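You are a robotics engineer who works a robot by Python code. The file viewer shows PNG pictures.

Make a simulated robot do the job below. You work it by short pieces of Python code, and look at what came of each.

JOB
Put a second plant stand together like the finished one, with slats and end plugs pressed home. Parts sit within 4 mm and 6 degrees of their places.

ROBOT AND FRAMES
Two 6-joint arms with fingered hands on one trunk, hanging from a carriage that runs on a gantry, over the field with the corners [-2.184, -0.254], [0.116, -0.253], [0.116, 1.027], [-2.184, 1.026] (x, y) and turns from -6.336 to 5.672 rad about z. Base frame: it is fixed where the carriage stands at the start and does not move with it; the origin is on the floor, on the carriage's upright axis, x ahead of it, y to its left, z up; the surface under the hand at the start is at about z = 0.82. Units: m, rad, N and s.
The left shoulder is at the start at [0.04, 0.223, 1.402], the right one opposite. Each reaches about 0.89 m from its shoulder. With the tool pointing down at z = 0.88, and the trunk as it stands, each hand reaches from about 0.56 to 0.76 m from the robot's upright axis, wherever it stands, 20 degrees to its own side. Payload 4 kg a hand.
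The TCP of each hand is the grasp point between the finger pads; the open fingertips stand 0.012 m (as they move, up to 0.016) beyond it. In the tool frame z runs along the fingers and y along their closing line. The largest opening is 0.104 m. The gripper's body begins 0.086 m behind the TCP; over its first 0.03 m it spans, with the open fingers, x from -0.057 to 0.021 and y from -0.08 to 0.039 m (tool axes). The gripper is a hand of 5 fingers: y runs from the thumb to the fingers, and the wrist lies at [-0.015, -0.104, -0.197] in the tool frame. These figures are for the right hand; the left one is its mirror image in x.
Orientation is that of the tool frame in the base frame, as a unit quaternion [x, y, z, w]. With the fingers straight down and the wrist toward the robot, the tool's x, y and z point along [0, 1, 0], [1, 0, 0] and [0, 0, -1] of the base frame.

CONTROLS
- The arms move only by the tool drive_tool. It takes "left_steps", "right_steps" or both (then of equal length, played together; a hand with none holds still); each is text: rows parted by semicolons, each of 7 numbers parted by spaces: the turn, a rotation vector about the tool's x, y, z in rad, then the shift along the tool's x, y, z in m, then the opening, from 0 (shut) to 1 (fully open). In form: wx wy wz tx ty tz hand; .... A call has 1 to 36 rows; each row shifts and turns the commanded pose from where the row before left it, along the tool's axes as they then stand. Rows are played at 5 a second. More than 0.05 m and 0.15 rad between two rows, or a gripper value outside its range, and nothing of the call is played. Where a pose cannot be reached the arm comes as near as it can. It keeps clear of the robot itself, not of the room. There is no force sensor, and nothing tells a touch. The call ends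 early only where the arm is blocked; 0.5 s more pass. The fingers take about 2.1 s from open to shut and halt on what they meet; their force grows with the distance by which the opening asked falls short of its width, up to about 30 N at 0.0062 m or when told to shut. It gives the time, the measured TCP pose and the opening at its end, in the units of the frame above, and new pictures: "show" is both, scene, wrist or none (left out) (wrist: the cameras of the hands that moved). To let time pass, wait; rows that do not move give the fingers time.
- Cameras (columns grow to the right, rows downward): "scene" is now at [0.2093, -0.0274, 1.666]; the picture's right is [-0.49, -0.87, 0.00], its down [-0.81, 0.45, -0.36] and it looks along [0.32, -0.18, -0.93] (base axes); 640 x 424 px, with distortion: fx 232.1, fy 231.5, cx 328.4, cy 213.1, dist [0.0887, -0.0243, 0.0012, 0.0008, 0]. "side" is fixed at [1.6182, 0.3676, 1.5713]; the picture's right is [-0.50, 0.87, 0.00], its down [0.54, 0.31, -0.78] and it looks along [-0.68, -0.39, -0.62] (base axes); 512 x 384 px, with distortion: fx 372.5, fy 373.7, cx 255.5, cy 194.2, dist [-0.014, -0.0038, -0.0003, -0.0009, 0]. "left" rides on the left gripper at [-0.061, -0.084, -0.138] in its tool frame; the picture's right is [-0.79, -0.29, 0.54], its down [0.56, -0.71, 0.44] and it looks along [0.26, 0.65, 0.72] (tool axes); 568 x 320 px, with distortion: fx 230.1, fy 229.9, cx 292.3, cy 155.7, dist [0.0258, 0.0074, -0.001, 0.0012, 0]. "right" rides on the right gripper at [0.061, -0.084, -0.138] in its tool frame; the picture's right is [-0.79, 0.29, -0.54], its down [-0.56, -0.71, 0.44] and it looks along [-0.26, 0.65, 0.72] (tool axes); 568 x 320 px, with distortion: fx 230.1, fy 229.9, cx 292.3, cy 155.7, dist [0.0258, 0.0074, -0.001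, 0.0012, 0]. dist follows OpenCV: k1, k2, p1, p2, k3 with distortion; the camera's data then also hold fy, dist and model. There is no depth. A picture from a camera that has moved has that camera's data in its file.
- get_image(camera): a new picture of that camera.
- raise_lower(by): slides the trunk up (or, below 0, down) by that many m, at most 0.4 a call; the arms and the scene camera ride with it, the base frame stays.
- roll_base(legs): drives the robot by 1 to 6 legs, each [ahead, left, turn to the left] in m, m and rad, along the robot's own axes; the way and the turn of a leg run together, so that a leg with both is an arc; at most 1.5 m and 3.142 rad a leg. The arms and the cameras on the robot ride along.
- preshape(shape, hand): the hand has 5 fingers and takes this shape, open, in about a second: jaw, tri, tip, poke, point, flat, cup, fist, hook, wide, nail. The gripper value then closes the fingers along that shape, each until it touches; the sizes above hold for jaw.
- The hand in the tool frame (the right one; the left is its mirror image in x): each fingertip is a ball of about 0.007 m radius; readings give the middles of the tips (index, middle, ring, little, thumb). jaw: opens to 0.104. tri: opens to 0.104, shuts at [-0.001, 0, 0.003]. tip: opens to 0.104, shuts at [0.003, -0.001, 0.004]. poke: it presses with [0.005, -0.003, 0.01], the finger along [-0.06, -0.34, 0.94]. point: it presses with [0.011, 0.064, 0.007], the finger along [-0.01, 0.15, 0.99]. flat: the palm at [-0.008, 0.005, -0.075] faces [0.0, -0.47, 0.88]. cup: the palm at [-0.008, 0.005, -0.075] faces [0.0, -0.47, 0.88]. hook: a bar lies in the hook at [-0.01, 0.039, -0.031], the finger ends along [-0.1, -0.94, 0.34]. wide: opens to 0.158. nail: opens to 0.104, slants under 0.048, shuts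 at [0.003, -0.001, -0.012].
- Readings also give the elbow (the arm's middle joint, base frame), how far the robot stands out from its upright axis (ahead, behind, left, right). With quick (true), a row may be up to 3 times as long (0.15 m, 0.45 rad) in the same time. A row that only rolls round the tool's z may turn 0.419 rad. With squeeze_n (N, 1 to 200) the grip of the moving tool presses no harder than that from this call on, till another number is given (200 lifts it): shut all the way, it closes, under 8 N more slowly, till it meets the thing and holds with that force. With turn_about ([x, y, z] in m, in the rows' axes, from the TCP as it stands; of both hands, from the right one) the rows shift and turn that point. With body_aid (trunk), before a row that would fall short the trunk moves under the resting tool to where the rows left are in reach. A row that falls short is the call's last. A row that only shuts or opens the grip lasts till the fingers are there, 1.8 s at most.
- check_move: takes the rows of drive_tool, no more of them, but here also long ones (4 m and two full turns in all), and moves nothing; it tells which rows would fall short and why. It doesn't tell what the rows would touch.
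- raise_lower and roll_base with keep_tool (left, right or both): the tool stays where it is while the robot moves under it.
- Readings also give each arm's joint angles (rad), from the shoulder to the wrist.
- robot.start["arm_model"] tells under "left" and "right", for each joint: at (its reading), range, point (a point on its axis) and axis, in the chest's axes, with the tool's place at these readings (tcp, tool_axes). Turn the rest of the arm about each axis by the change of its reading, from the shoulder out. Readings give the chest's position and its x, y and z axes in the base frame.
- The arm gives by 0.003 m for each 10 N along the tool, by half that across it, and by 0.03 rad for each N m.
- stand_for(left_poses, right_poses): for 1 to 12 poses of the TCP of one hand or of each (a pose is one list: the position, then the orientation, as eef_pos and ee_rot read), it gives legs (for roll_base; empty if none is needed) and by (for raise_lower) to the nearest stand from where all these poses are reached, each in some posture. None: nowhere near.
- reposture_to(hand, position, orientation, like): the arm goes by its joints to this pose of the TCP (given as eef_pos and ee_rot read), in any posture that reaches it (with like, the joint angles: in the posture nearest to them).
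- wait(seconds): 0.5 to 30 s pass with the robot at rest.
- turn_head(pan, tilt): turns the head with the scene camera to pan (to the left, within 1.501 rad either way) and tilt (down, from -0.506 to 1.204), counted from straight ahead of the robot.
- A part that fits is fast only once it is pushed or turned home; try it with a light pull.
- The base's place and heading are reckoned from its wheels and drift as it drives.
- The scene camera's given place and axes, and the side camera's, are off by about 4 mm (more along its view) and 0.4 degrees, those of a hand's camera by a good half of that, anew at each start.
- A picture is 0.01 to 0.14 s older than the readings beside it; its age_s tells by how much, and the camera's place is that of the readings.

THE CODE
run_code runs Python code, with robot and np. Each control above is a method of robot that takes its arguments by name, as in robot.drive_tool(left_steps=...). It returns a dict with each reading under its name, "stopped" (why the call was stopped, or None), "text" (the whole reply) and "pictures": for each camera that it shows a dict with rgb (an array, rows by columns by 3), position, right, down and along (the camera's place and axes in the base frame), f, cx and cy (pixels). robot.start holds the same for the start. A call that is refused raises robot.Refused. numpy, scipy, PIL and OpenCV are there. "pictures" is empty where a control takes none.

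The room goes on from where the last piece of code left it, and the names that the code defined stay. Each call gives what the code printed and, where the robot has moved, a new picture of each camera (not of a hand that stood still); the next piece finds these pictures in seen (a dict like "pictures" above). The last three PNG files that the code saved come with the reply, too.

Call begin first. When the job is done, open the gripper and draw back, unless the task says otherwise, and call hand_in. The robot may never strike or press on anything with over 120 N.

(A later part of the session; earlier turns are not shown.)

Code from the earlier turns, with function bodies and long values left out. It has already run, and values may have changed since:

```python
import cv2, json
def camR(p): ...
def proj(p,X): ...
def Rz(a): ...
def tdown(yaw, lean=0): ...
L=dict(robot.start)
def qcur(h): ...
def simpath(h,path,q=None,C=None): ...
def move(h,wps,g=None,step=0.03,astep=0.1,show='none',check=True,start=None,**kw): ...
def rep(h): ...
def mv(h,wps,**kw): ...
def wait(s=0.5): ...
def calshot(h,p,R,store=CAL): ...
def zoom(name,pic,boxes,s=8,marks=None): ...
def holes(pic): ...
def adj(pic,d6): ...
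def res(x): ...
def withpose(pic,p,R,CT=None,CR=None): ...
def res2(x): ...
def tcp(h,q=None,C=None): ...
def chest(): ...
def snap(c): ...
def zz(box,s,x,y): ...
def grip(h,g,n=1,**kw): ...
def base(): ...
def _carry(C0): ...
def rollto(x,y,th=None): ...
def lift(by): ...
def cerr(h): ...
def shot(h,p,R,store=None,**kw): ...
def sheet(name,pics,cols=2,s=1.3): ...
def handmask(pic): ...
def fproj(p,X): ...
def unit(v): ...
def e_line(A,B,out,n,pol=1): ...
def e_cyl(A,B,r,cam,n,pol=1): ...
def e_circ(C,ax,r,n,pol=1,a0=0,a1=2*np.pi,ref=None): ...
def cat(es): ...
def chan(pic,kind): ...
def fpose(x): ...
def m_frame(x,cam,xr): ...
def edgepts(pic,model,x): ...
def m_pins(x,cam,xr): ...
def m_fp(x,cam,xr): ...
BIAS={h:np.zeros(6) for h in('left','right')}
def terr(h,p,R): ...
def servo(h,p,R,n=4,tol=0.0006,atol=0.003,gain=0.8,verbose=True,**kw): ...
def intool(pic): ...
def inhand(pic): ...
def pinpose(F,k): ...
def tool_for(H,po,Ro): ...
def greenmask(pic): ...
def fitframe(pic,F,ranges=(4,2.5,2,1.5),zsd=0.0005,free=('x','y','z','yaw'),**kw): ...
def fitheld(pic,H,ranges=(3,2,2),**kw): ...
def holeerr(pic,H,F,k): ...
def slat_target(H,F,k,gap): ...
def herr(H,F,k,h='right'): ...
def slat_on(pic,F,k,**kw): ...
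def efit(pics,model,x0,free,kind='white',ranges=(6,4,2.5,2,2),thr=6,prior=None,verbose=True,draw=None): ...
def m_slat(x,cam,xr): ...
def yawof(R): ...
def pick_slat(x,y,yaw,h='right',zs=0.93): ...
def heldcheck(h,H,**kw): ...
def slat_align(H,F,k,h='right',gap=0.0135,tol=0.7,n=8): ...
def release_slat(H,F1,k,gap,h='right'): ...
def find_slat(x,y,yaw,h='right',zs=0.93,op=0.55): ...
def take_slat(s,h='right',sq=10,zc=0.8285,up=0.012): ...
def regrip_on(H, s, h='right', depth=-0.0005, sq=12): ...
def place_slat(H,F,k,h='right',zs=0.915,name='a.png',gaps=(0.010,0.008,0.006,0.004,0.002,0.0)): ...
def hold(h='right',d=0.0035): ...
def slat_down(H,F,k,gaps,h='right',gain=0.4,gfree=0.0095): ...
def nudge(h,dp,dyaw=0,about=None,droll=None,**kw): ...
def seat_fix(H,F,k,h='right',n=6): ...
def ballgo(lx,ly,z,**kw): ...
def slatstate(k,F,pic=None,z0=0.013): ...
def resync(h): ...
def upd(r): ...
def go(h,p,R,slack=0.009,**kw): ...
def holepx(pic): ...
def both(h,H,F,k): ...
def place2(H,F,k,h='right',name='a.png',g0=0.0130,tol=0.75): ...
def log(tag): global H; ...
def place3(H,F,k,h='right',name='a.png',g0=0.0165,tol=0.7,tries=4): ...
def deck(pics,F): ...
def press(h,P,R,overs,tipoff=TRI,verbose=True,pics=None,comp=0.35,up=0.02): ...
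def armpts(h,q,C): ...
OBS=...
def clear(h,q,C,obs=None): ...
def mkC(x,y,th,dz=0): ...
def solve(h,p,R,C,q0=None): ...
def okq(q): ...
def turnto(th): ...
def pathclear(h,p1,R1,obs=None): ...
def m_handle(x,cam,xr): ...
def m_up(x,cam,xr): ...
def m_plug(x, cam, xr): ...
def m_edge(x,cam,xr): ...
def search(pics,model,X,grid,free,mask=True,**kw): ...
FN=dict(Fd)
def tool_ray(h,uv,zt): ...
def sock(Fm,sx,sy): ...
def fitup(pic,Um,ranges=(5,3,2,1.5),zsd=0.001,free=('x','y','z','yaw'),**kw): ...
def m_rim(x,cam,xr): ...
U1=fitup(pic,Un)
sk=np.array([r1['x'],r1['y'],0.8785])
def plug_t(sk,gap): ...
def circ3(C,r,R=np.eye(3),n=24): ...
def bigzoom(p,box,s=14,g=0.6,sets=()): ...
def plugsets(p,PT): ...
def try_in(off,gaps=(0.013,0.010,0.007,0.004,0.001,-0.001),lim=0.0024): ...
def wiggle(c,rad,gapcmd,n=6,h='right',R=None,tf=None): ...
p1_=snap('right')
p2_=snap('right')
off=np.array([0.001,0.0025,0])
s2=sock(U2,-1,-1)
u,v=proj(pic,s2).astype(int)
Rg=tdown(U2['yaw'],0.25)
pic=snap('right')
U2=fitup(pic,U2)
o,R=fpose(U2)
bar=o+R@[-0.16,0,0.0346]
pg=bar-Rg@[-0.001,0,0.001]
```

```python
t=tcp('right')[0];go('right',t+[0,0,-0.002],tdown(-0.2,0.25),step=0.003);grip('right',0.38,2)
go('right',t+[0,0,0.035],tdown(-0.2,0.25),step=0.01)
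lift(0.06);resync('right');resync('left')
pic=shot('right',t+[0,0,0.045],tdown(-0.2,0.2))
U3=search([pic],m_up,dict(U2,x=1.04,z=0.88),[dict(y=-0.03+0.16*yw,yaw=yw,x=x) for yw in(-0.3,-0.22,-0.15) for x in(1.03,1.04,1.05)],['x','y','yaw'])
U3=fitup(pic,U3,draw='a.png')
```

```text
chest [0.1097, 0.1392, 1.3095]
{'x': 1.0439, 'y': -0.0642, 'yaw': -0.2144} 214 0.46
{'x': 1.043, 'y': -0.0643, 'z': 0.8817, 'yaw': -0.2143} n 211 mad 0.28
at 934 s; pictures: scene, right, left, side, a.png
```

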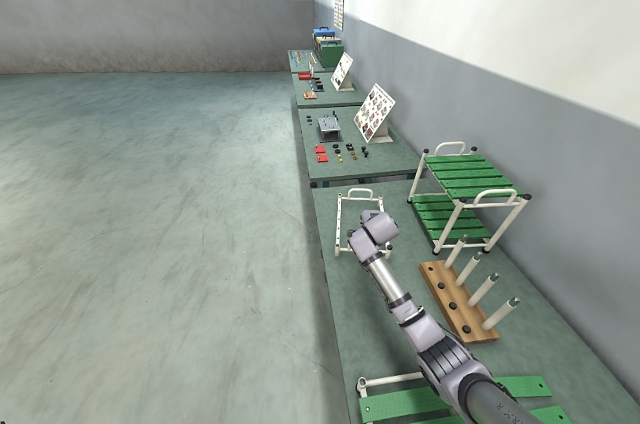

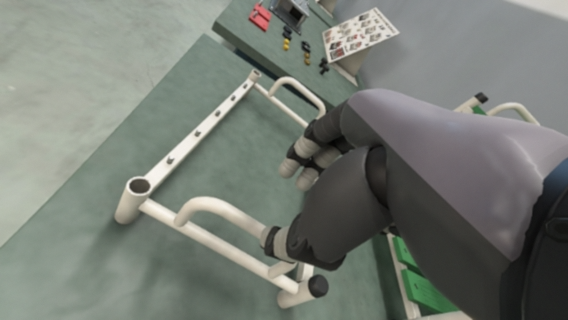

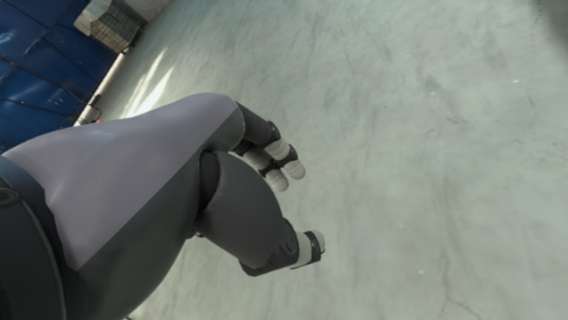

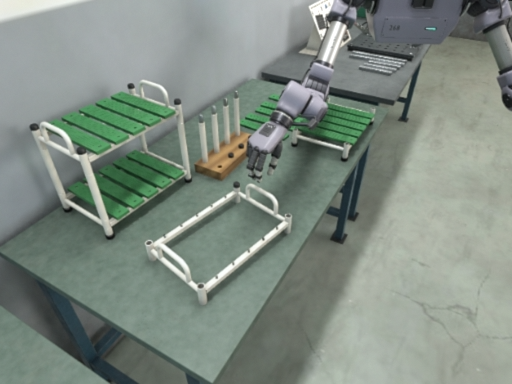

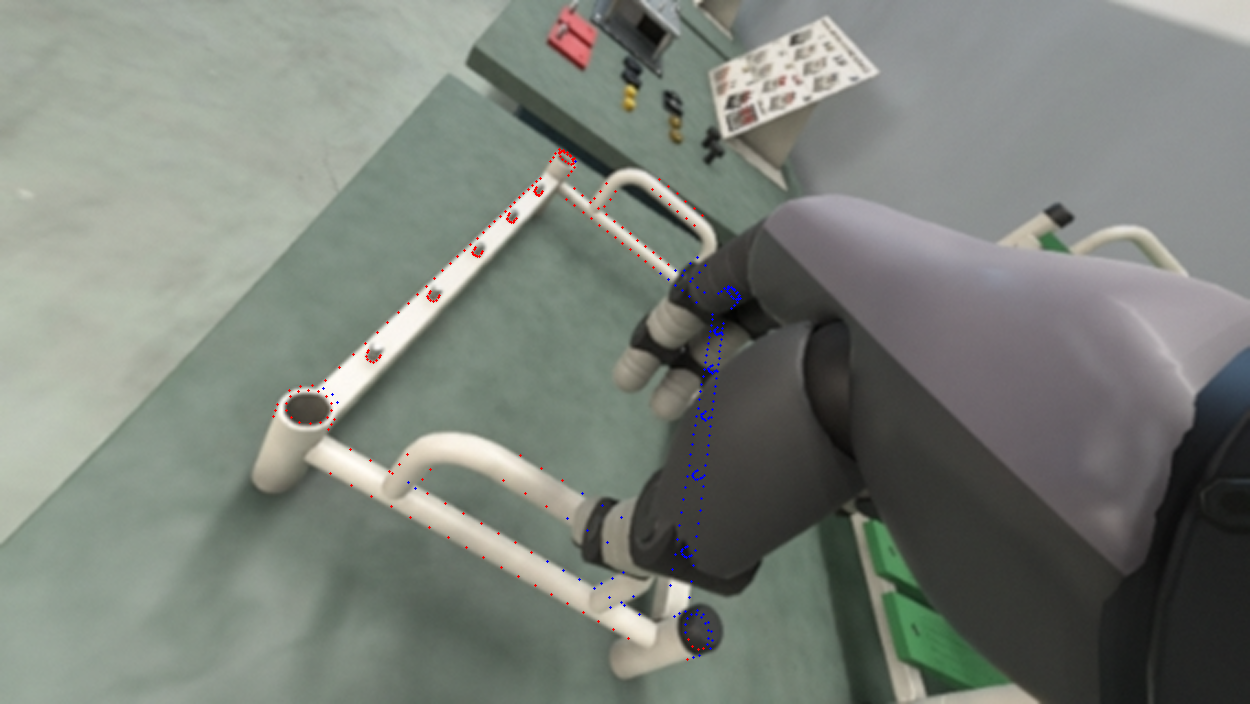

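```python
def take_bar(Um,ln=0.2,depth=-0.006):
    o,R=fpose(Um);bar=o+R@[-0.16,0,0.0346];Rg=tdown(Um['yaw'],ln);pg=bar-Rg@[-0.001,0,depth]
    servo('right',pg+[0,0,0.035],Rg,n=2,gain=0.7,step=0.02,verbose=False)
    go('right',pg,Rg,step=0.006);wait(0.5);print((terr('right',pg,Rg)*1000).round(1))
    grip('right',0.0,2,squeeze_n=15);print(L['right_opening'],L['right_fingertips'])
    return pg
def drag(wps,z,ln=0.2):
    for p,yw in wps:
        t=np.r_[p,z];pc=pathclear('right',t,tdown(yw,ln));print(pc)
        if not(pc[0] and pc[1][0]>0.015 and okq(pc[2])): break
        go('right',t,tdown(yw,ln),step=0.006,astep=0.015);wait(0.5);print((terr('right',t,tdown(yw,ln))*1000).round(1),L['right_opening'])
def let_go_bar(z):
    p,R=tcp('right');go('right',[p[0],p[1],z],R,step=0.003);grip('right',0.38,2);go('right',[p[0],p[1],z+0.05],R,step=0.01)
pg=take_bar(U3)
drag((((0.83,-0.04),-0.12),((0.78,-0.04),-0.06),((0.74,-0.035),-0.03)),pg[2]+0.002)
print(L['right_fingertips'])
let_go_bar(pg[2])
```

```text
[-0.3 -2.1  0.9  5.3  5.5 -1.7]
0.0041 [[0.0056, 0.0065, 0.0042], [-0.01, 0.0071, 0.0045], [-0.0267, -0.0061, -0.0638], [-0.0422, -0.0096, -0.0677], [0.0, -0.0107, 0.0021]]
(True, (0.048, 'low'), array([ 0.24,  0.36,  1.59, -0.1 , -1.12,  0.62]))
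[-0.6 -1.7  2.4  7.7 -1.6 -2.4] 0.0038
(True, (0.04, 'low'), array([ 0.08,  0.39,  1.8 , -0.07, -1.16,  0.63]))
[-0.4 -2.5  1.1  2.6  1.6 -4.5] 0.0038
(True, (0.036, 'low'), array([-0.03,  0.38,  1.94, -0.08, -1.18,  0.64]))
[ 2.1 -0.4  1.3  5.5  1.1 -1.1] 0.0045
[[0.0059, 0.0058, 0.0026], [-0.0094, 0.0015, 0.0008], [-0.0272, -0.004, -0.0663], [-0.0426, -0.0073, -0.0715], [0.0002, -0.0071, 0.001]]
at 954 s; pictures: scene, right, side
```

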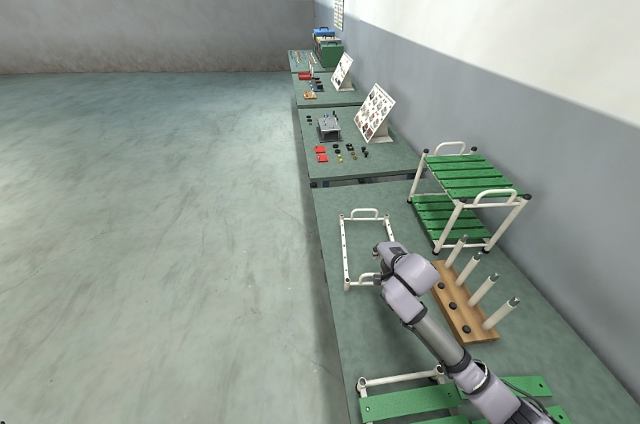

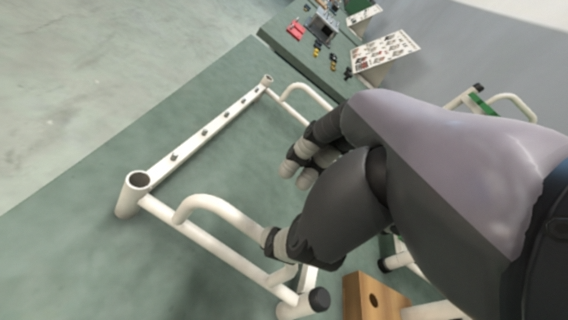

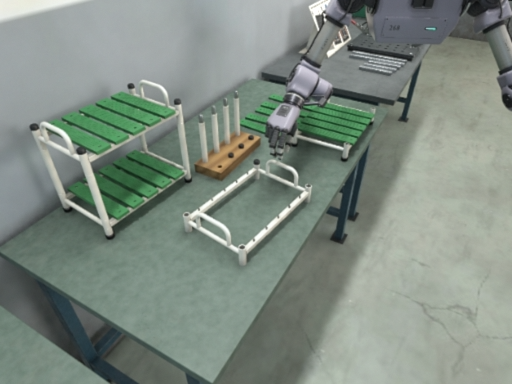

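```python
lift(0.092);turnto(0.2);rollto(0.08,0.26);turnto(0.0);resync('right');resync('left')
print(tcp('right')[0])
upd(robot.turn_head(pan=-0.45,tilt=1.1))
pic=shot('right',(0.74,-0.035,0.96),tdown(-0.05,0.2))
U4=search([pic],m_up,dict(U3,z=0.88),[dict(y=-0.035+0.16*yw,yaw=yw,x=x) for yw in(-0.14,-0.07) for x in(0.895,0.905)],['x','y','yaw'])
U4=fitup(pic,U4)
pg=take_bar(U4)
drag((((0.68,-0.04),0.0),((0.61,-0.035),0.03),((0.545,-0.025),0.03)),pg[2]+0.002)
let_go_bar(pg[2]);wait(0.5)
pic=snap('right')
U5=search([pic],m_up,dict(U3,z=0.88),[dict(y=-0.025+0.16*yw,yaw=yw,x=x) for yw in(-0.06,0.0) for x in(0.70,0.71)],['x','y','yaw'])
U5=fitup(pic,U5)
```

```text
chest [0.1107, 0.1387, 1.4026]
base [0.1107 0.139  0.2005]
base [0.078  0.2631 0.2042] [0.0745, 0.2676, 0.203]
base [0.078  0.2632 0.0001]
[ 0.5746 -0.168   1.0538]
{'x': 0.8992, 'y': -0.0594, 'yaw': -0.1354} 215 0.37
{'x': 0.8995, 'y': -0.0593, 'z': 0.8795, 'yaw': -0.136} n 214 mad 0.36
[ 1.5  0.1 -0.  -2.9  3.3 -3.7]
0.0 [[0.0061, 0.004, 0.0045], [-0.0109, 0.0032, 0.0028], [-0.0283, -0.005, -0.0662], [-0.0432, -0.0085, -0.0698], [0.0002, -0.0097, 0.0026]]
(True, (0.103, 'low'), array([ 0.24,  0.08,  1.45,  0.09, -0.85, -0.01]))
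[ 1.1  0.3  0.4 -2.5 -1.3 -7.6] 0.0
(True, (0.092, 'low'), array([ 0.03,  0.1 ,  1.71,  0.11, -0.9 , -0.02]))
[ 1.5 -0.5 -0.1 -3.7 -3.5 -7. ] 0.0
(True, (0.067, 'low'), array([-0.16,  0.08,  1.91,  0.08, -0.9 , -0.  ]))
[-0.8  0.3  1.1 -3.4 -3.1 -6.9] 0.0
{'x': 0.6989, 'y': -0.0241, 'yaw': 0.0044} 217 0.36
{'x': 0.6986, 'y': -0.0242, 'z': 0.8807, 'yaw': 0.0045} n 210 mad 0.24
at 986 s; pictures: scene, right, left, side
```

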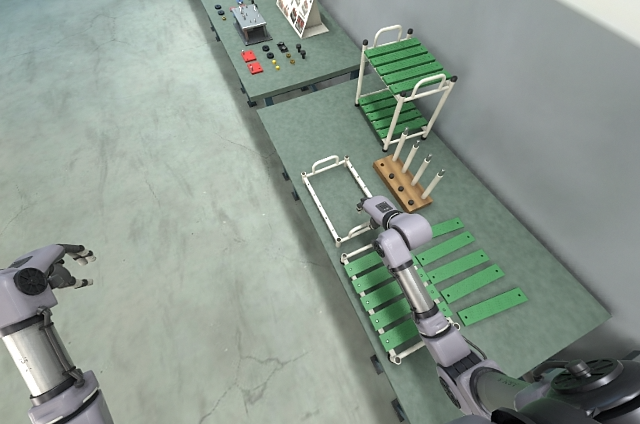

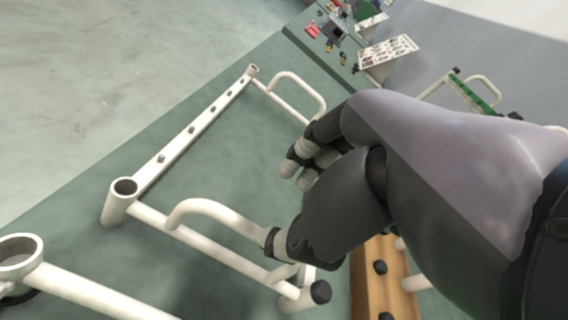

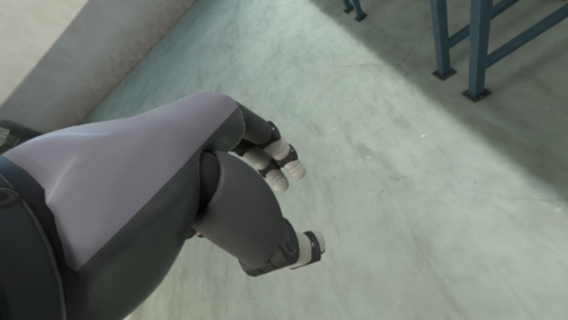

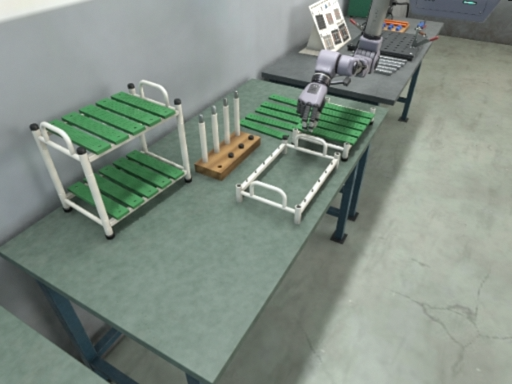

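```python
OBS['up']=((U5['x'],U5['y'],0.87),(0.172,0.112,0.05),U5['yaw'])
go('right',[0.50,-0.02,1.02],tdown(0,0),step=0.03);lift(0.10);rollto(0.03,-0.03);resync('right');resync('left')
print(tcp('right')[0],qcur('right'))
upd(robot.turn_head(pan=-0.35,tilt=1.1))
PO=[]
for p,R in[((0.45,-0.34,1.08),tdown(-0.3)),((0.47,-0.40,1.06),tdown(0.1,-0.1)),((0.53,-0.33,1.10),tdown(0.0,-0.1))]:
    pc=pathclear('right',p,R);print(pc);assert pc[0] and pc[1][0]>0.02
    shot('right',p,R,PO)
sheet('a.png',PO)
```

```text
chest [0.0777, 0.2634, 1.5016]
base [ 0.03   -0.0392  0.0011] [0.0323, -0.0407, 0.003]
[ 0.4505 -0.3229  1.1207] [-0.066  0.073  2.272  0.049 -1.562  0.049]
(True, (0.117, 'posts'), array([-0.12, -0.01,  2.15, -0.19, -1.41,  0.27]))
(True, (0.093, 'wall'), array([-0.08,  0.43,  2.02,  0.4 , -1.36,  0.09]))
(True, (0.095, 'posts'), array([ 0.18,  0.07,  1.94,  0.07, -1.57,  0.03]))
at 997 s; pictures: scene, right, left, side, a.png
```

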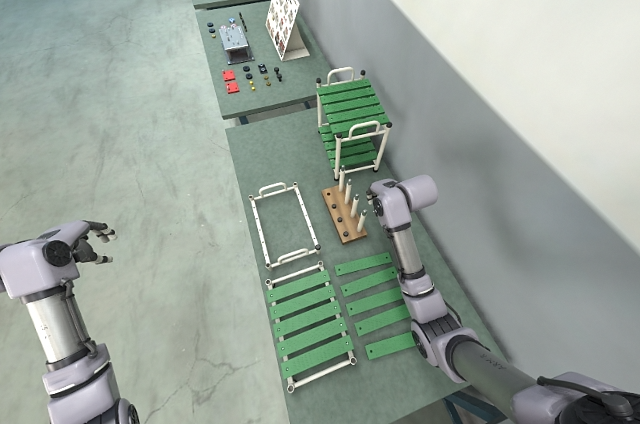

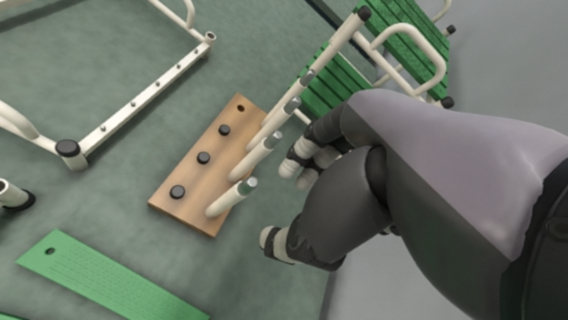

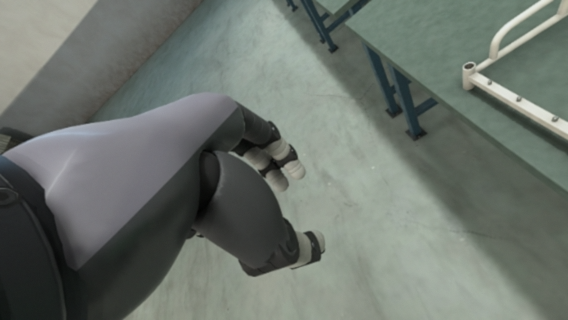

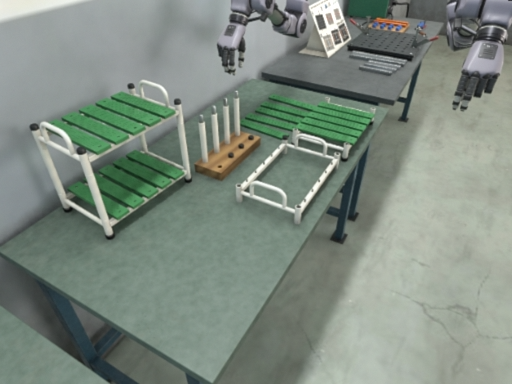

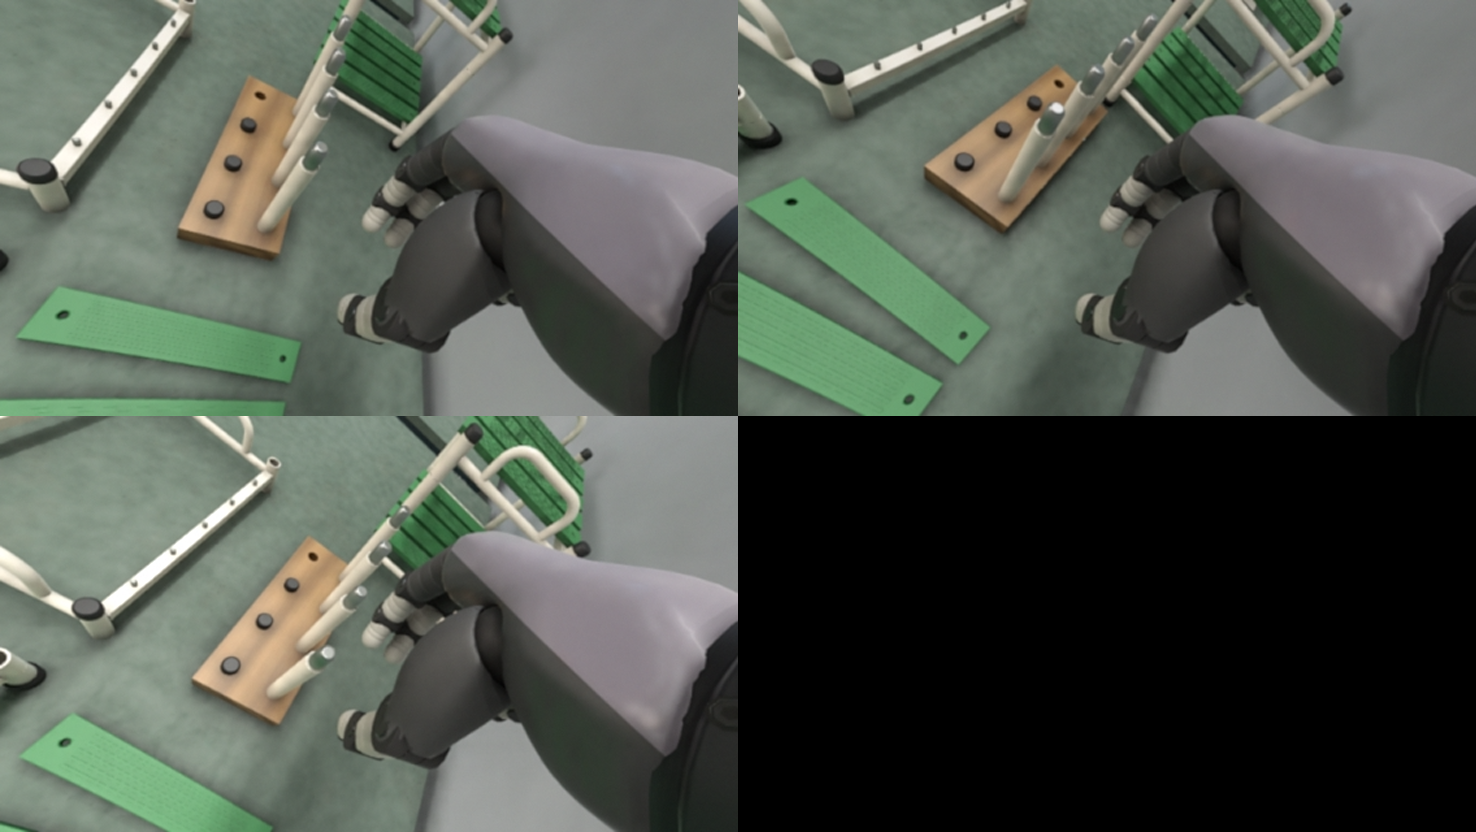

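```python
def chan(pic,kind):
    im=pic['rgb'].astype(np.float32)
    if kind=='white': return im[...,0]
    if kind=='B': return im[...,2]
    if kind=='green': return 2*(im[...,1]-0.5*(im[...,0]+im[...,2]))
    if kind=='G': return im[...,1]
def m_post(x,cam,xr):
    # origin: centre of the tube's upper shoulder
    o,R=fpose(x);c=R.T@(cam-o);o2,R2=fpose(xr);cr=R2.T@(cam-o2);Z=np.array([0,0,1.]);rf=cr*[1,1,0]
    es=e_cyl(-Z*x.get('l0',0.004),-Z*(x['Lp']-0.006),x['r'],c,24)
    if x.get('bot',1): es.append(e_circ(-Z*x['Lp'],Z,x['r'],8,1,-np.pi*.4,np.pi*.4,rf))
    if x.get('top',1): es.append(e_circ(0*Z,Z,x['r'],8,-1,-np.pi*.35,np.pi*.35,rf))
    return [(X@R.T+o,T@R.T,O@R.T,p) for X,T,O,p in es]
ims=[bigzoom(PO[0],(190,100,270,190),7,0.9),bigzoom(PO[1],(190,70,270,160),7,0.9),bigzoom(PO[2],(190,160,270,250),7,0.9)]
sheet('a.png',ims,3,1)
PS=efit(PO,m_post,dict(x=0.565,y=-0.315,z=1.0,yaw=0,pitch=0,roll=0,r=0.0097,Lp=0.145,bot=0,top=0,l0=0.02),['x','y','pitch','roll','r'],kind='B',ranges=(6,4,2,1.5))
for p,bx in zip(PO,((190,100),(190,70),(190,160))):
    print([((fproj(p,np.array([fpose(PS)[0]+fpose(PS)[1][:,2]*(z-1.0)]))[0]-bx+.5)*7).round(0).tolist() for z in(0.85,0.86,0.99,1.0,1.01,1.02,1.03)])
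```

```text
{'x': 0.561, 'y': -0.3151, 'pitch': -0.0042, 'roll': -0.0001, 'r': 0.0095} n 128 mad 0.34
[[94.0, 533.0], [106.0, 517.0], [308.0, 239.0], [330.0, 209.0], [352.0, 178.0], [376.0, 146.0], [401.0, 111.0]]
[[108.0, 579.0], [117.0, 562.0], [295.0, 256.0], [315.0, 222.0], [336.0, 186.0], [358.0, 148.0], [382.0, 107.0]]
[[143.0, 365.0], [153.0, 358.0], [342.0, 226.0], [362.0, 211.0], [384.0, 196.0], [408.0, 179.0], [432.0, 162.0]]
at 997 s; pictures: a.png
```

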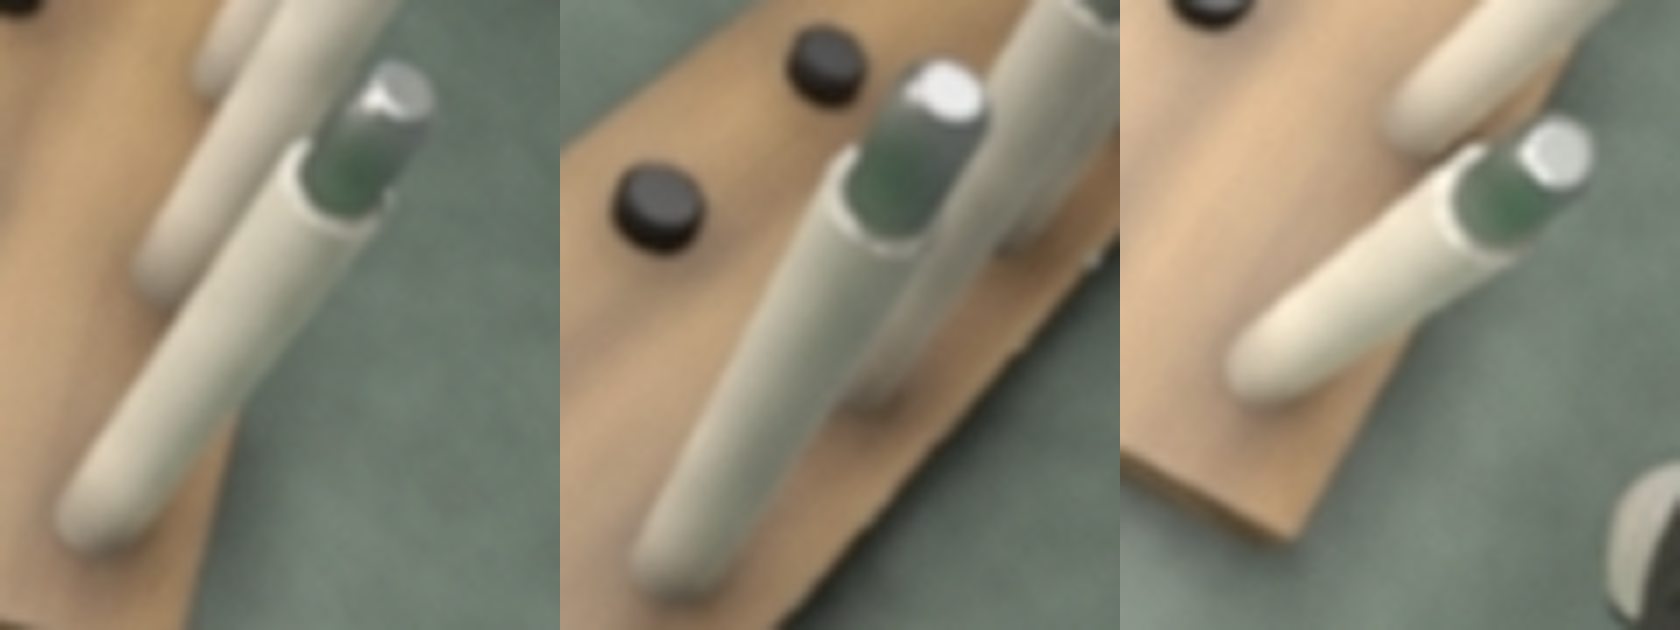

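```python
PM=dict(x=0.561,y=-0.315,z=1.008,yaw=0,pitch=0,roll=0,r=0.0096,Lp=0.15,bot=1,top=1,l0=0.004)
PM=efit(PO,m_post,PM,['x','y','z','pitch','roll','Lp'],kind='B',ranges=(3,2,1.5))
POST_T=np.array([-0.0005,0.0,-0.012])   # shoulder centre in the tool frame
def take_post(x,y,h='right'):
    Rg=tdown(0.0);grip(h,0.36,1)
    go(h,[x-0.025,y-0.01,1.085],Rg,step=0.03);wait(0.5);pic=snap(h)
    s=efit([pic],m_post,dict(PM,x=x,y=y,pitch=0,roll=0),['x','y'],kind='B',ranges=(7,4,2),verbose=False)
    s=efit([pic],m_post,s,['x','y','pitch','roll'],kind='B',ranges=(2.5,2,1.5),prior={'pitch':0.01,'roll':0.01})
    assert s['_n']>35 and s['_mad']<0.5 and np.hypot(s['x']-x,s['y']-y)<0.008
    pg=np.array([s['x'],s['y'],PM['z']])-Rg@POST_T
    go(h,[pg[0],pg[1],1.075],Rg,step=0.015);servo(h,[pg[0],pg[1],1.055],Rg,n=3,gain=0.7,tol=0.0008,atol=0.01,step=0.01,verbose=False)
    go(h,pg,Rg,step=0.008);wait(0.5);e=terr(h,pg,Rg);print('at post',(e*1000).round(1));assert e[2]<0.003
    grip(h,0.0,3,squeeze_n=15);print(L[h+'_opening'],L[h+'_fingertips'])
    assert L[h+'_opening']>0.008
    go(h,pg+[0,0,0.035],Rg,step=0.004);wait(0.5);print('lifted',(terr(h,pg+[0,0,0.035],Rg)*1000).round(1))
    go(h,pg+[0,0,0.06],Rg,step=0.008);wait(0.5)
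    return pg
pg=take_post(PM['x'],PM['y'])
pic=snap('right')
HP0=dict(PM,x=0,y=0,z=0.012,top=0,l0=0.03)
HPo=efit([inhand(pic)],m_post,HP0,['x','y','pitch','roll'],kind='B',ranges=(7,4,2,1.5),prior={'x':0.001,'y':0.001})
sheet('a.png',[bigzoom(inhand(pic),(190,170,330,280),8,0.8,sets=[(cat(m_post(HPo,inhand(pic)['position'],HPo))[0],(255,0,0))])],1,1)
```

```text
{'x': 0.5615, 'y': -0.3152, 'z': 1.0104, 'pitch': -0.0007, 'roll': 0.0013, 'Lp': 0.1466} n 168 mad 0.46
{'x': 0.5621, 'y': -0.3149, 'pitch': 0.0086, 'roll': 0.0007} n 65 mad 0.15
at post [ 1.4  1.1  0.4  1.3 -2.  -0.2]
0.0114 [[0.0057, 0.0115, 0.004], [-0.0093, 0.0101, 0.0043], [-0.0266, -0.0077, -0.0636], [-0.0415, -0.0086, -0.0686], [-0.0002, -0.0143, 0.0025]]
lifted [ 0.5  1.   0.1 -0.8  0.  -0.1]
{'x': 0.0004, 'y': -0.0023, 'pitch': 0.0281, 'roll': 0.0088} n 45 mad 0.15
at 1013 s; pictures: scene, right, side, a.png
```

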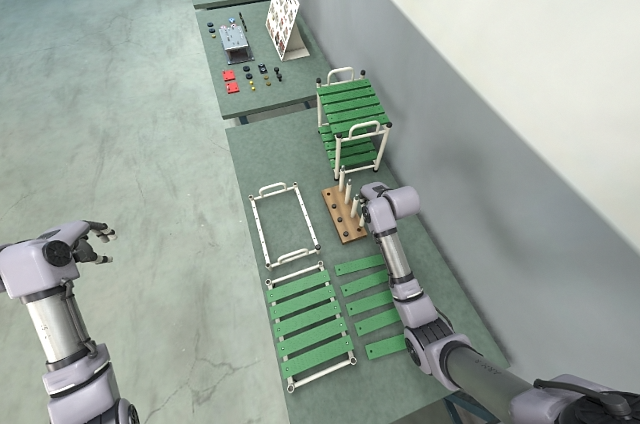

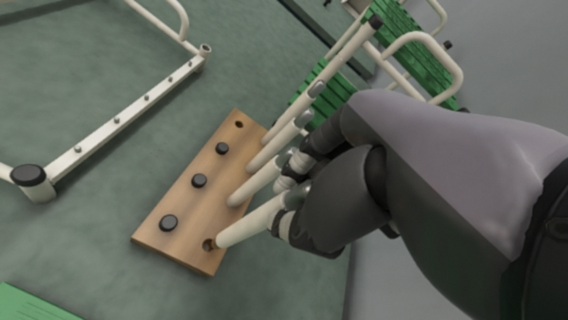

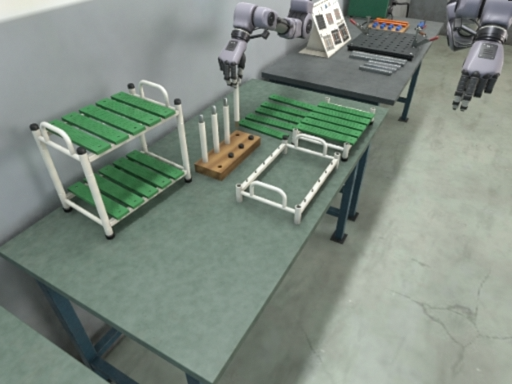

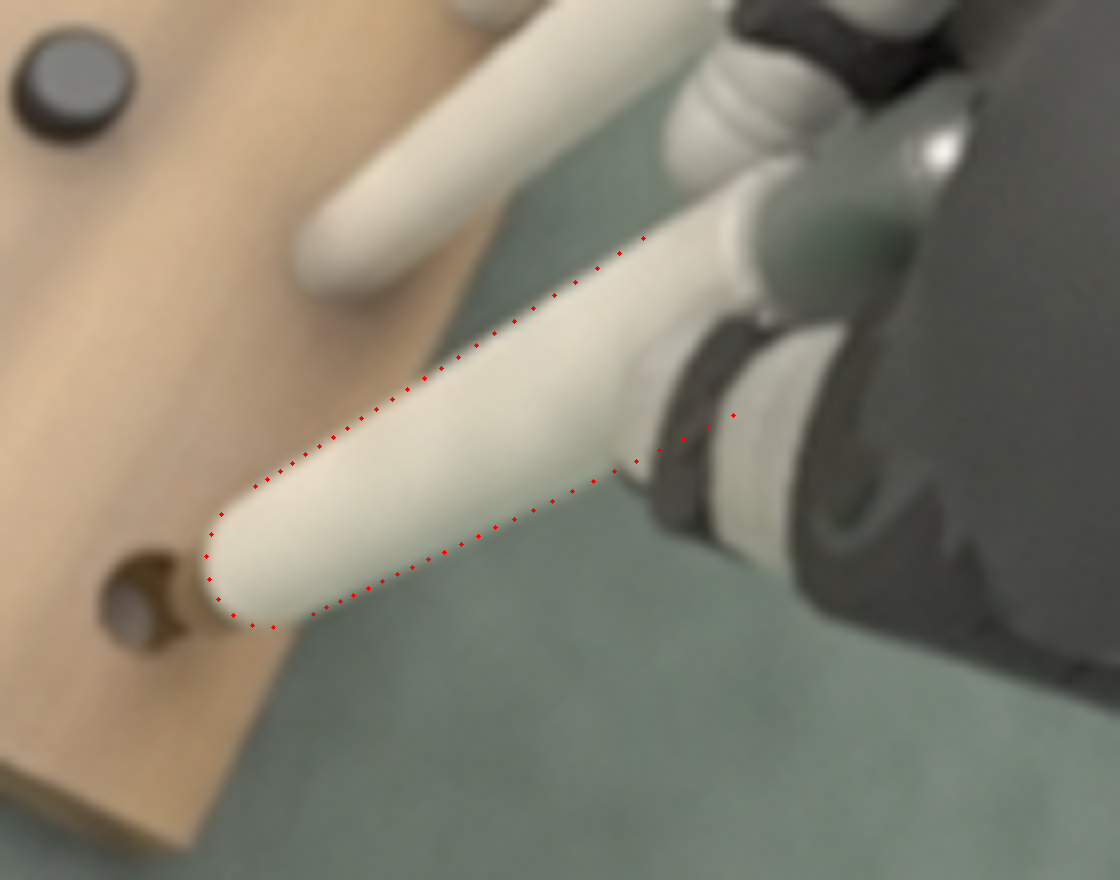

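```python
def m_hpost(x,cam,xr):
    o,R=fpose(x);c=R.T@(cam-o);o2,R2=fpose(xr);cr=R2.T@(cam-o2);Z=np.array([0,0,1.]);rf=cr*[1,1,0]
    es=e_cyl(-Z*0.04,-Z*(x['Lp']-0.006),x['r'],c,24)
    es.append(e_circ(-Z*x['Lp'],Z,x['r'],10,1,-np.pi*.4,np.pi*.4,rf))
    es.append(e_circ(0*Z,Z,0.007,10,-1,-np.pi*.4,np.pi*.05,rf))
    return [(X@R.T+o,T@R.T,O@R.T,p) for X,T,O,p in es]
def fitpost(pic,HP,ranges=(4,2.5,2,1.5),**kw):
    q=inhand(pic);q.pop('hand')
    return efit([q],m_hpost,dict(HP,x=-0.001,y=-0.0015),['x','y','z','pitch','roll'],kind='B',ranges=ranges,prior={'x':0.0007,'y':0.0007},**kw)
HPo=dict(HPo,z=0.006,Lp=0.15)
for i in range(3):
    pic=snap('right');HPo=fitpost(pic,HPo,ranges=(6,4,2,1.5));print(L['right_opening']);wait(2)
q=inhand(pic);sheet('a.png',[bigzoom(q,(200,175,320,260),8,0.8,sets=[(cat(m_hpost(HPo,q['position'],HPo))[0],(255,0,0))])],1,1)
```

```text
{'x': -0.0009, 'y': -0.0013, 'z': 0.0053, 'pitch': 0.0018, 'roll': -0.0111} n 70 mad 0.06
0.0114
{'x': -0.0009, 'y': -0.0013, 'z': 0.0054, 'pitch': 0.0022, 'roll': -0.0111} n 70 mad 0.07
0.0114
{'x': -0.0011, 'y': -0.0011, 'z': 0.0051, 'pitch': 0.0037, 'roll': -0.0073} n 70 mad 0.07
0.0114
at 1019 s; pictures: scene, side, a.png
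```

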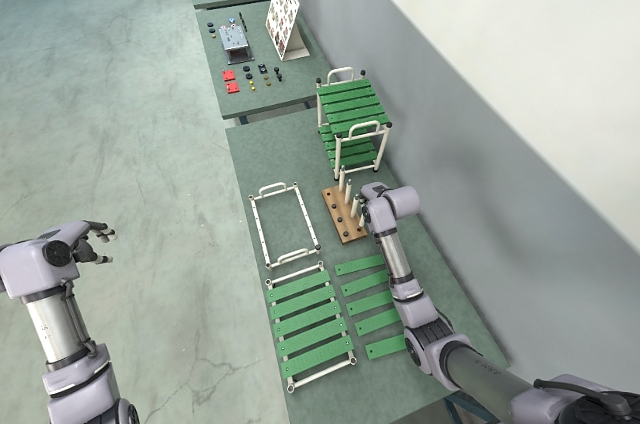

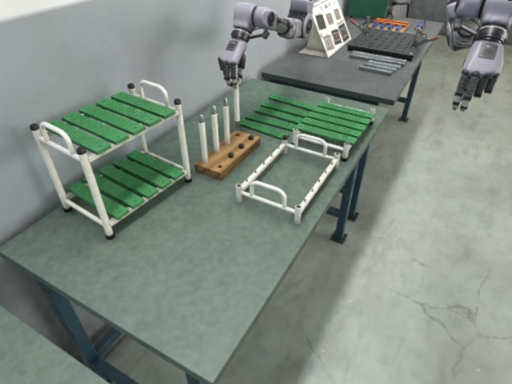

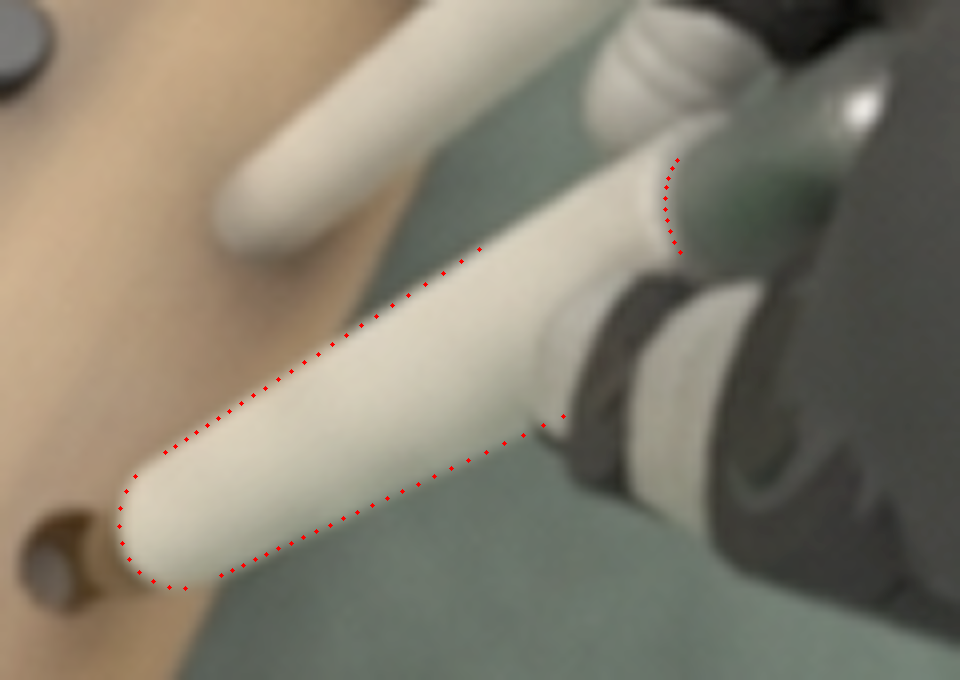

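```python
def fitlow(pic,Fm,ranges=(7,4,2.5,2,1.5),zsd=0.001,extra=None,**kw):
    m=greenmask(pic)
    if extra is not None: m=m|extra
    return efit([dict(pic,mask=m)],m_fp,dict(Fm,covered=(-2,-1,0,1,2)),['x','y','z','yaw'],ranges=ranges,prior={'z':zsd},**kw)
def capsmask(pic,segs):
    m=np.zeros(pic['rgb'].shape[:2],np.uint8)
    for a,b,r in segs:
        for t in np.linspace(0,1,40):
            X=np.array(a)*(1-t)+np.array(b)*t;d=(X-pic['position'])@camR(pic)[:,2]
            if d<0.03: continue
            u,v=fproj(pic,X[None])[0]
            if abs(u)<2000 and abs(v)<2000: cv2.circle(m,(int(u),int(v)),int(r/d*230*np.linalg.norm(X-pic['position'])/d+3),1,-1)
    return m
def post_world(pic,HP):
    pt,Rt=pic['tcp'];W=Rt@tdown(0).T;o,R=fpose(HP);return pt+W@o,W@R[:,2]
SPG=0.025
def post_t(HP,sk,gap,yaw=0.0):
    # gap: height of the lower shoulder above the socket's mouth
    return tool_for(HP,sk+[0,0,HP['Lp']+gap],Rz(yaw))
def post_look(HP,Fm,sxy,h='right',placed=()):
    assert L[h+'_opening']>0.007,'post lost'
    pic=snap(h);HP=fitpost(pic,HP,verbose=False);top,ax=post_world(pic,HP)
    mk=capsmask(pic,[(top,top-ax*(HP['Lp']+SPG),0.011)]+[(sock(Fm,*s),sock(Fm,*s)+[0,0,0.175],0.011) for s in placed])
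    Fq=fitlow(pic,Fm,extra=mk,verbose=False,ranges=(6,3,2,1.5));sk=sock(Fq,*sxy)
    tip=top-ax*(HP['Lp']+SPG);print(' tip-sock',((tip-sk)*1000).round(1),'axis',(ax[:2]*1000).round(0),'Hz %.4f'%HP['z'],'n',HP['_n'],Fq['_n'],'mad %.2f %.2f'%(HP['_mad'],Fq['_mad']),'frame',np.round([Fq['x'],Fq['y'],Fq['z'],Fq['yaw']],4))
    return pic,HP,Fq,tip-sk,ax
go('right',[pg[0],pg[1],1.105],tdown(0),step=0.015);go('right',[0.49,-0.315,1.105],tdown(0),step=0.02)
rollto(-0.03,0.375);resync('right');resync('left')
sxy=(1,1);sk=sock(FN,*sxy);pt,Rt=post_t(HPo,sk,SPG+0.03)
go('right',pt+[0,-0.02,0],Rt,step=0.015);wait(0.5)
pic,HPo,Fq,d,ax=post_look(HPo,FN,sxy)
fitlow(pic,Fq,draw='a.png');
```

```text
base [-0.0315  0.3677 -0.0002] [-0.0346, 0.3686, 0.0]
 tip-sock [ -2.8 -16.2  28.5] axis [-3. -4.] Hz 0.0045 n 65 74 mad 0.12 0.16 frame [ 0.316  -0.011   0.8904 -0.0088]
{'x': 0.3159, 'y': -0.0109, 'z': 0.8906, 'yaw': -0.0085} n 83 mad 0.16
at 1026 s; pictures: scene, right, left, side, a.png
```

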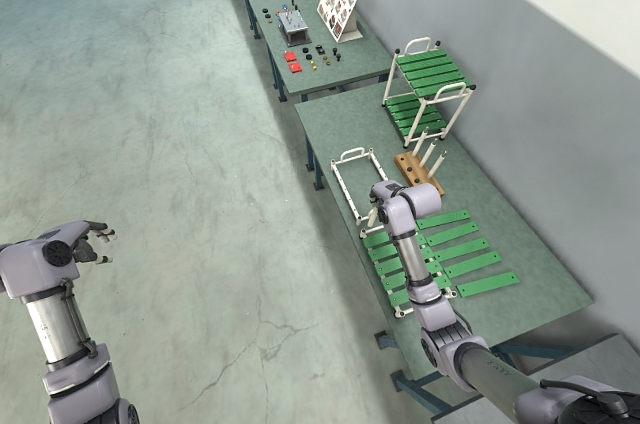

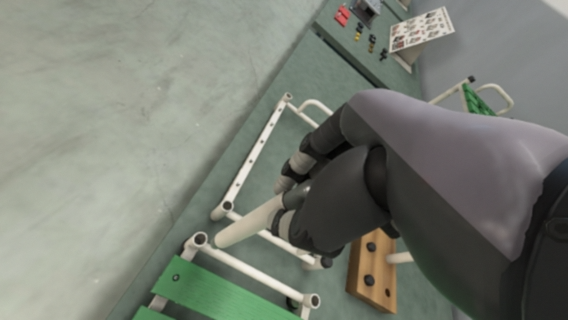

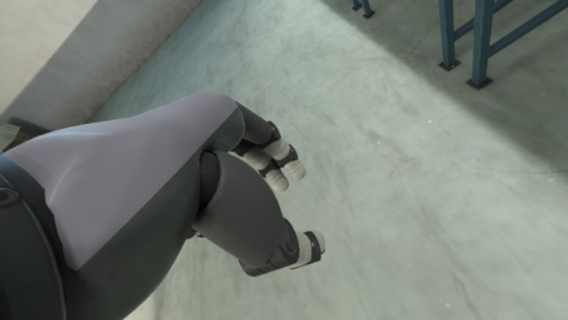

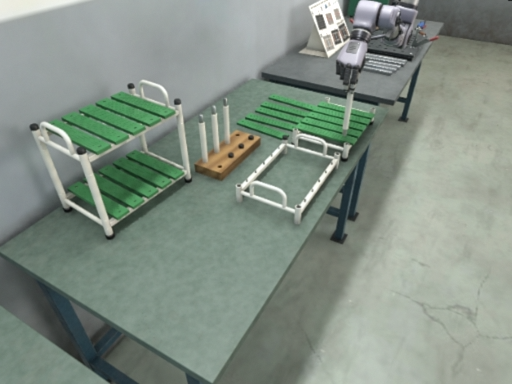

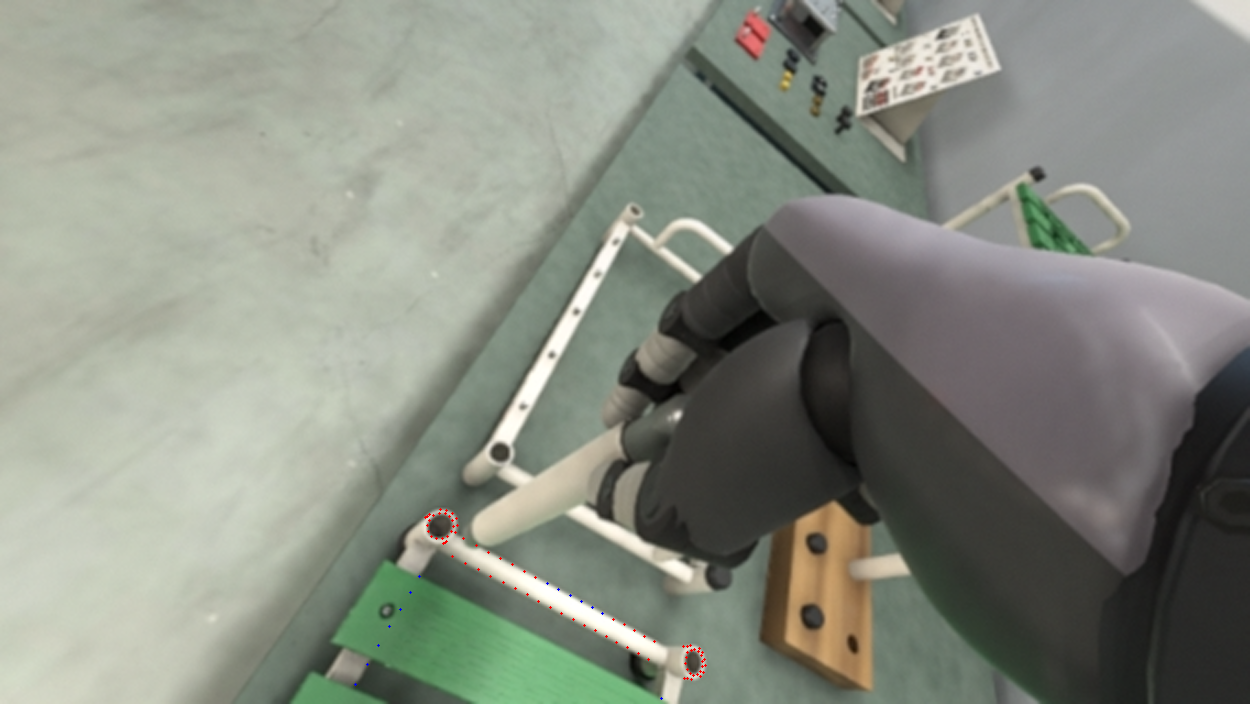

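```python
def insert_post(HP,Fm,sxy,h='right',placed=()):
    sk=sock(Fm,*sxy);g0=SPG+0.007
    pt,Rt=post_t(HP,sk,g0);go(h,pt+[0,0,0.012],Rt,step=0.01);go(h,pt,Rt,step=0.003);wait(0.5)
    for i in range(6):
        pic,HP,Fq,d,ax=post_look(HP,Fm,sxy,h,placed)
        if np.linalg.norm(d[:2])<0.0009: break
        BIAS[h][:2]-=0.65*d[:2];go(h,pt+[0,0,0.003],Rt,step=0.003,slack=0.02);go(h,pt,Rt,step=0.002,slack=0.02);wait(0.5)
    assert np.linalg.norm(d[:2])<0.002
    e0=terr(h,pt,Rt)[2]-(d[2]-0.007)
    for gap in(0.024,0.019,0.013,0.007,0.002,-0.002):
        t=pt+[0,0,gap-g0];go(h,t,Rt,step=0.002,slack=0.02);wait(0.5);e=terr(h,t,Rt);print(' gap',gap,(e*1000).round(1),L[h+'_opening'])
        if e[2]-e0>0.003: break
    pic,HP,Fq,d,ax=post_look(HP,Fm,sxy,h,placed)
    return pic,HP,d[2]+SPG,t,Rt
FN=dict(Fq,z=0.8895)
pic,HPo,g,t,Rt=insert_post(HPo,FN,sxy);print(g)
sheet('a.png',[bigzoom(pic,(180,175,320,280),6,0.8)],1,1)
```

```text
tip-sock [-1.   1.4  6.8] axis [ 6. -4.] Hz 0.0041 n 64 55 mad 0.09 0.11 frame [ 0.3167 -0.0136  0.8895 -0.0073]
 tip-sock [ 0.2 -1.   7. ] axis [ 5. -0.] Hz 0.0050 n 65 54 mad 0.08 0.12 frame [ 0.3156 -0.0118  0.8895 -0.0062]
 tip-sock [ 0.4 -0.3  5.7] axis [10. -0.] Hz 0.0045 n 66 52 mad 0.09 0.10 frame [ 0.3147 -0.0114  0.8895 -0.0072]
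 gap 0.024 [ 1.  -0.1 -0.6  2.  -2.5 -0.2] 0.0102
 gap 0.019 [-0.4 -0.3 -1.8  3.1  0.5 -0. ] 0.0102
 gap 0.013 [-0.3 -0.4 -1.   3.4 -1.5 -0.5] 0.0107
 gap 0.007 [ 0.6 -0.7 -1.5  2.5 -1.6  0.4] 0.0107
 gap 0.002 [-0.3 -0.7 -0.7  1.7 -2.6 -0.5] 0.0099
 gap -0.002 [-0.2  1.   0.8  1.9 -3.6 -0.1] 0.0102
 tip-sock [ -2.8   2.6 -29.9] axis [ 25. -13.] Hz 0.0008 n 62 47 mad 0.16 0.14 frame [ 0.3163 -0.0121  0.8895 -0.0073]
-0.00487533225219907
at 1043 s; pictures: scene, right, side, a.png
```

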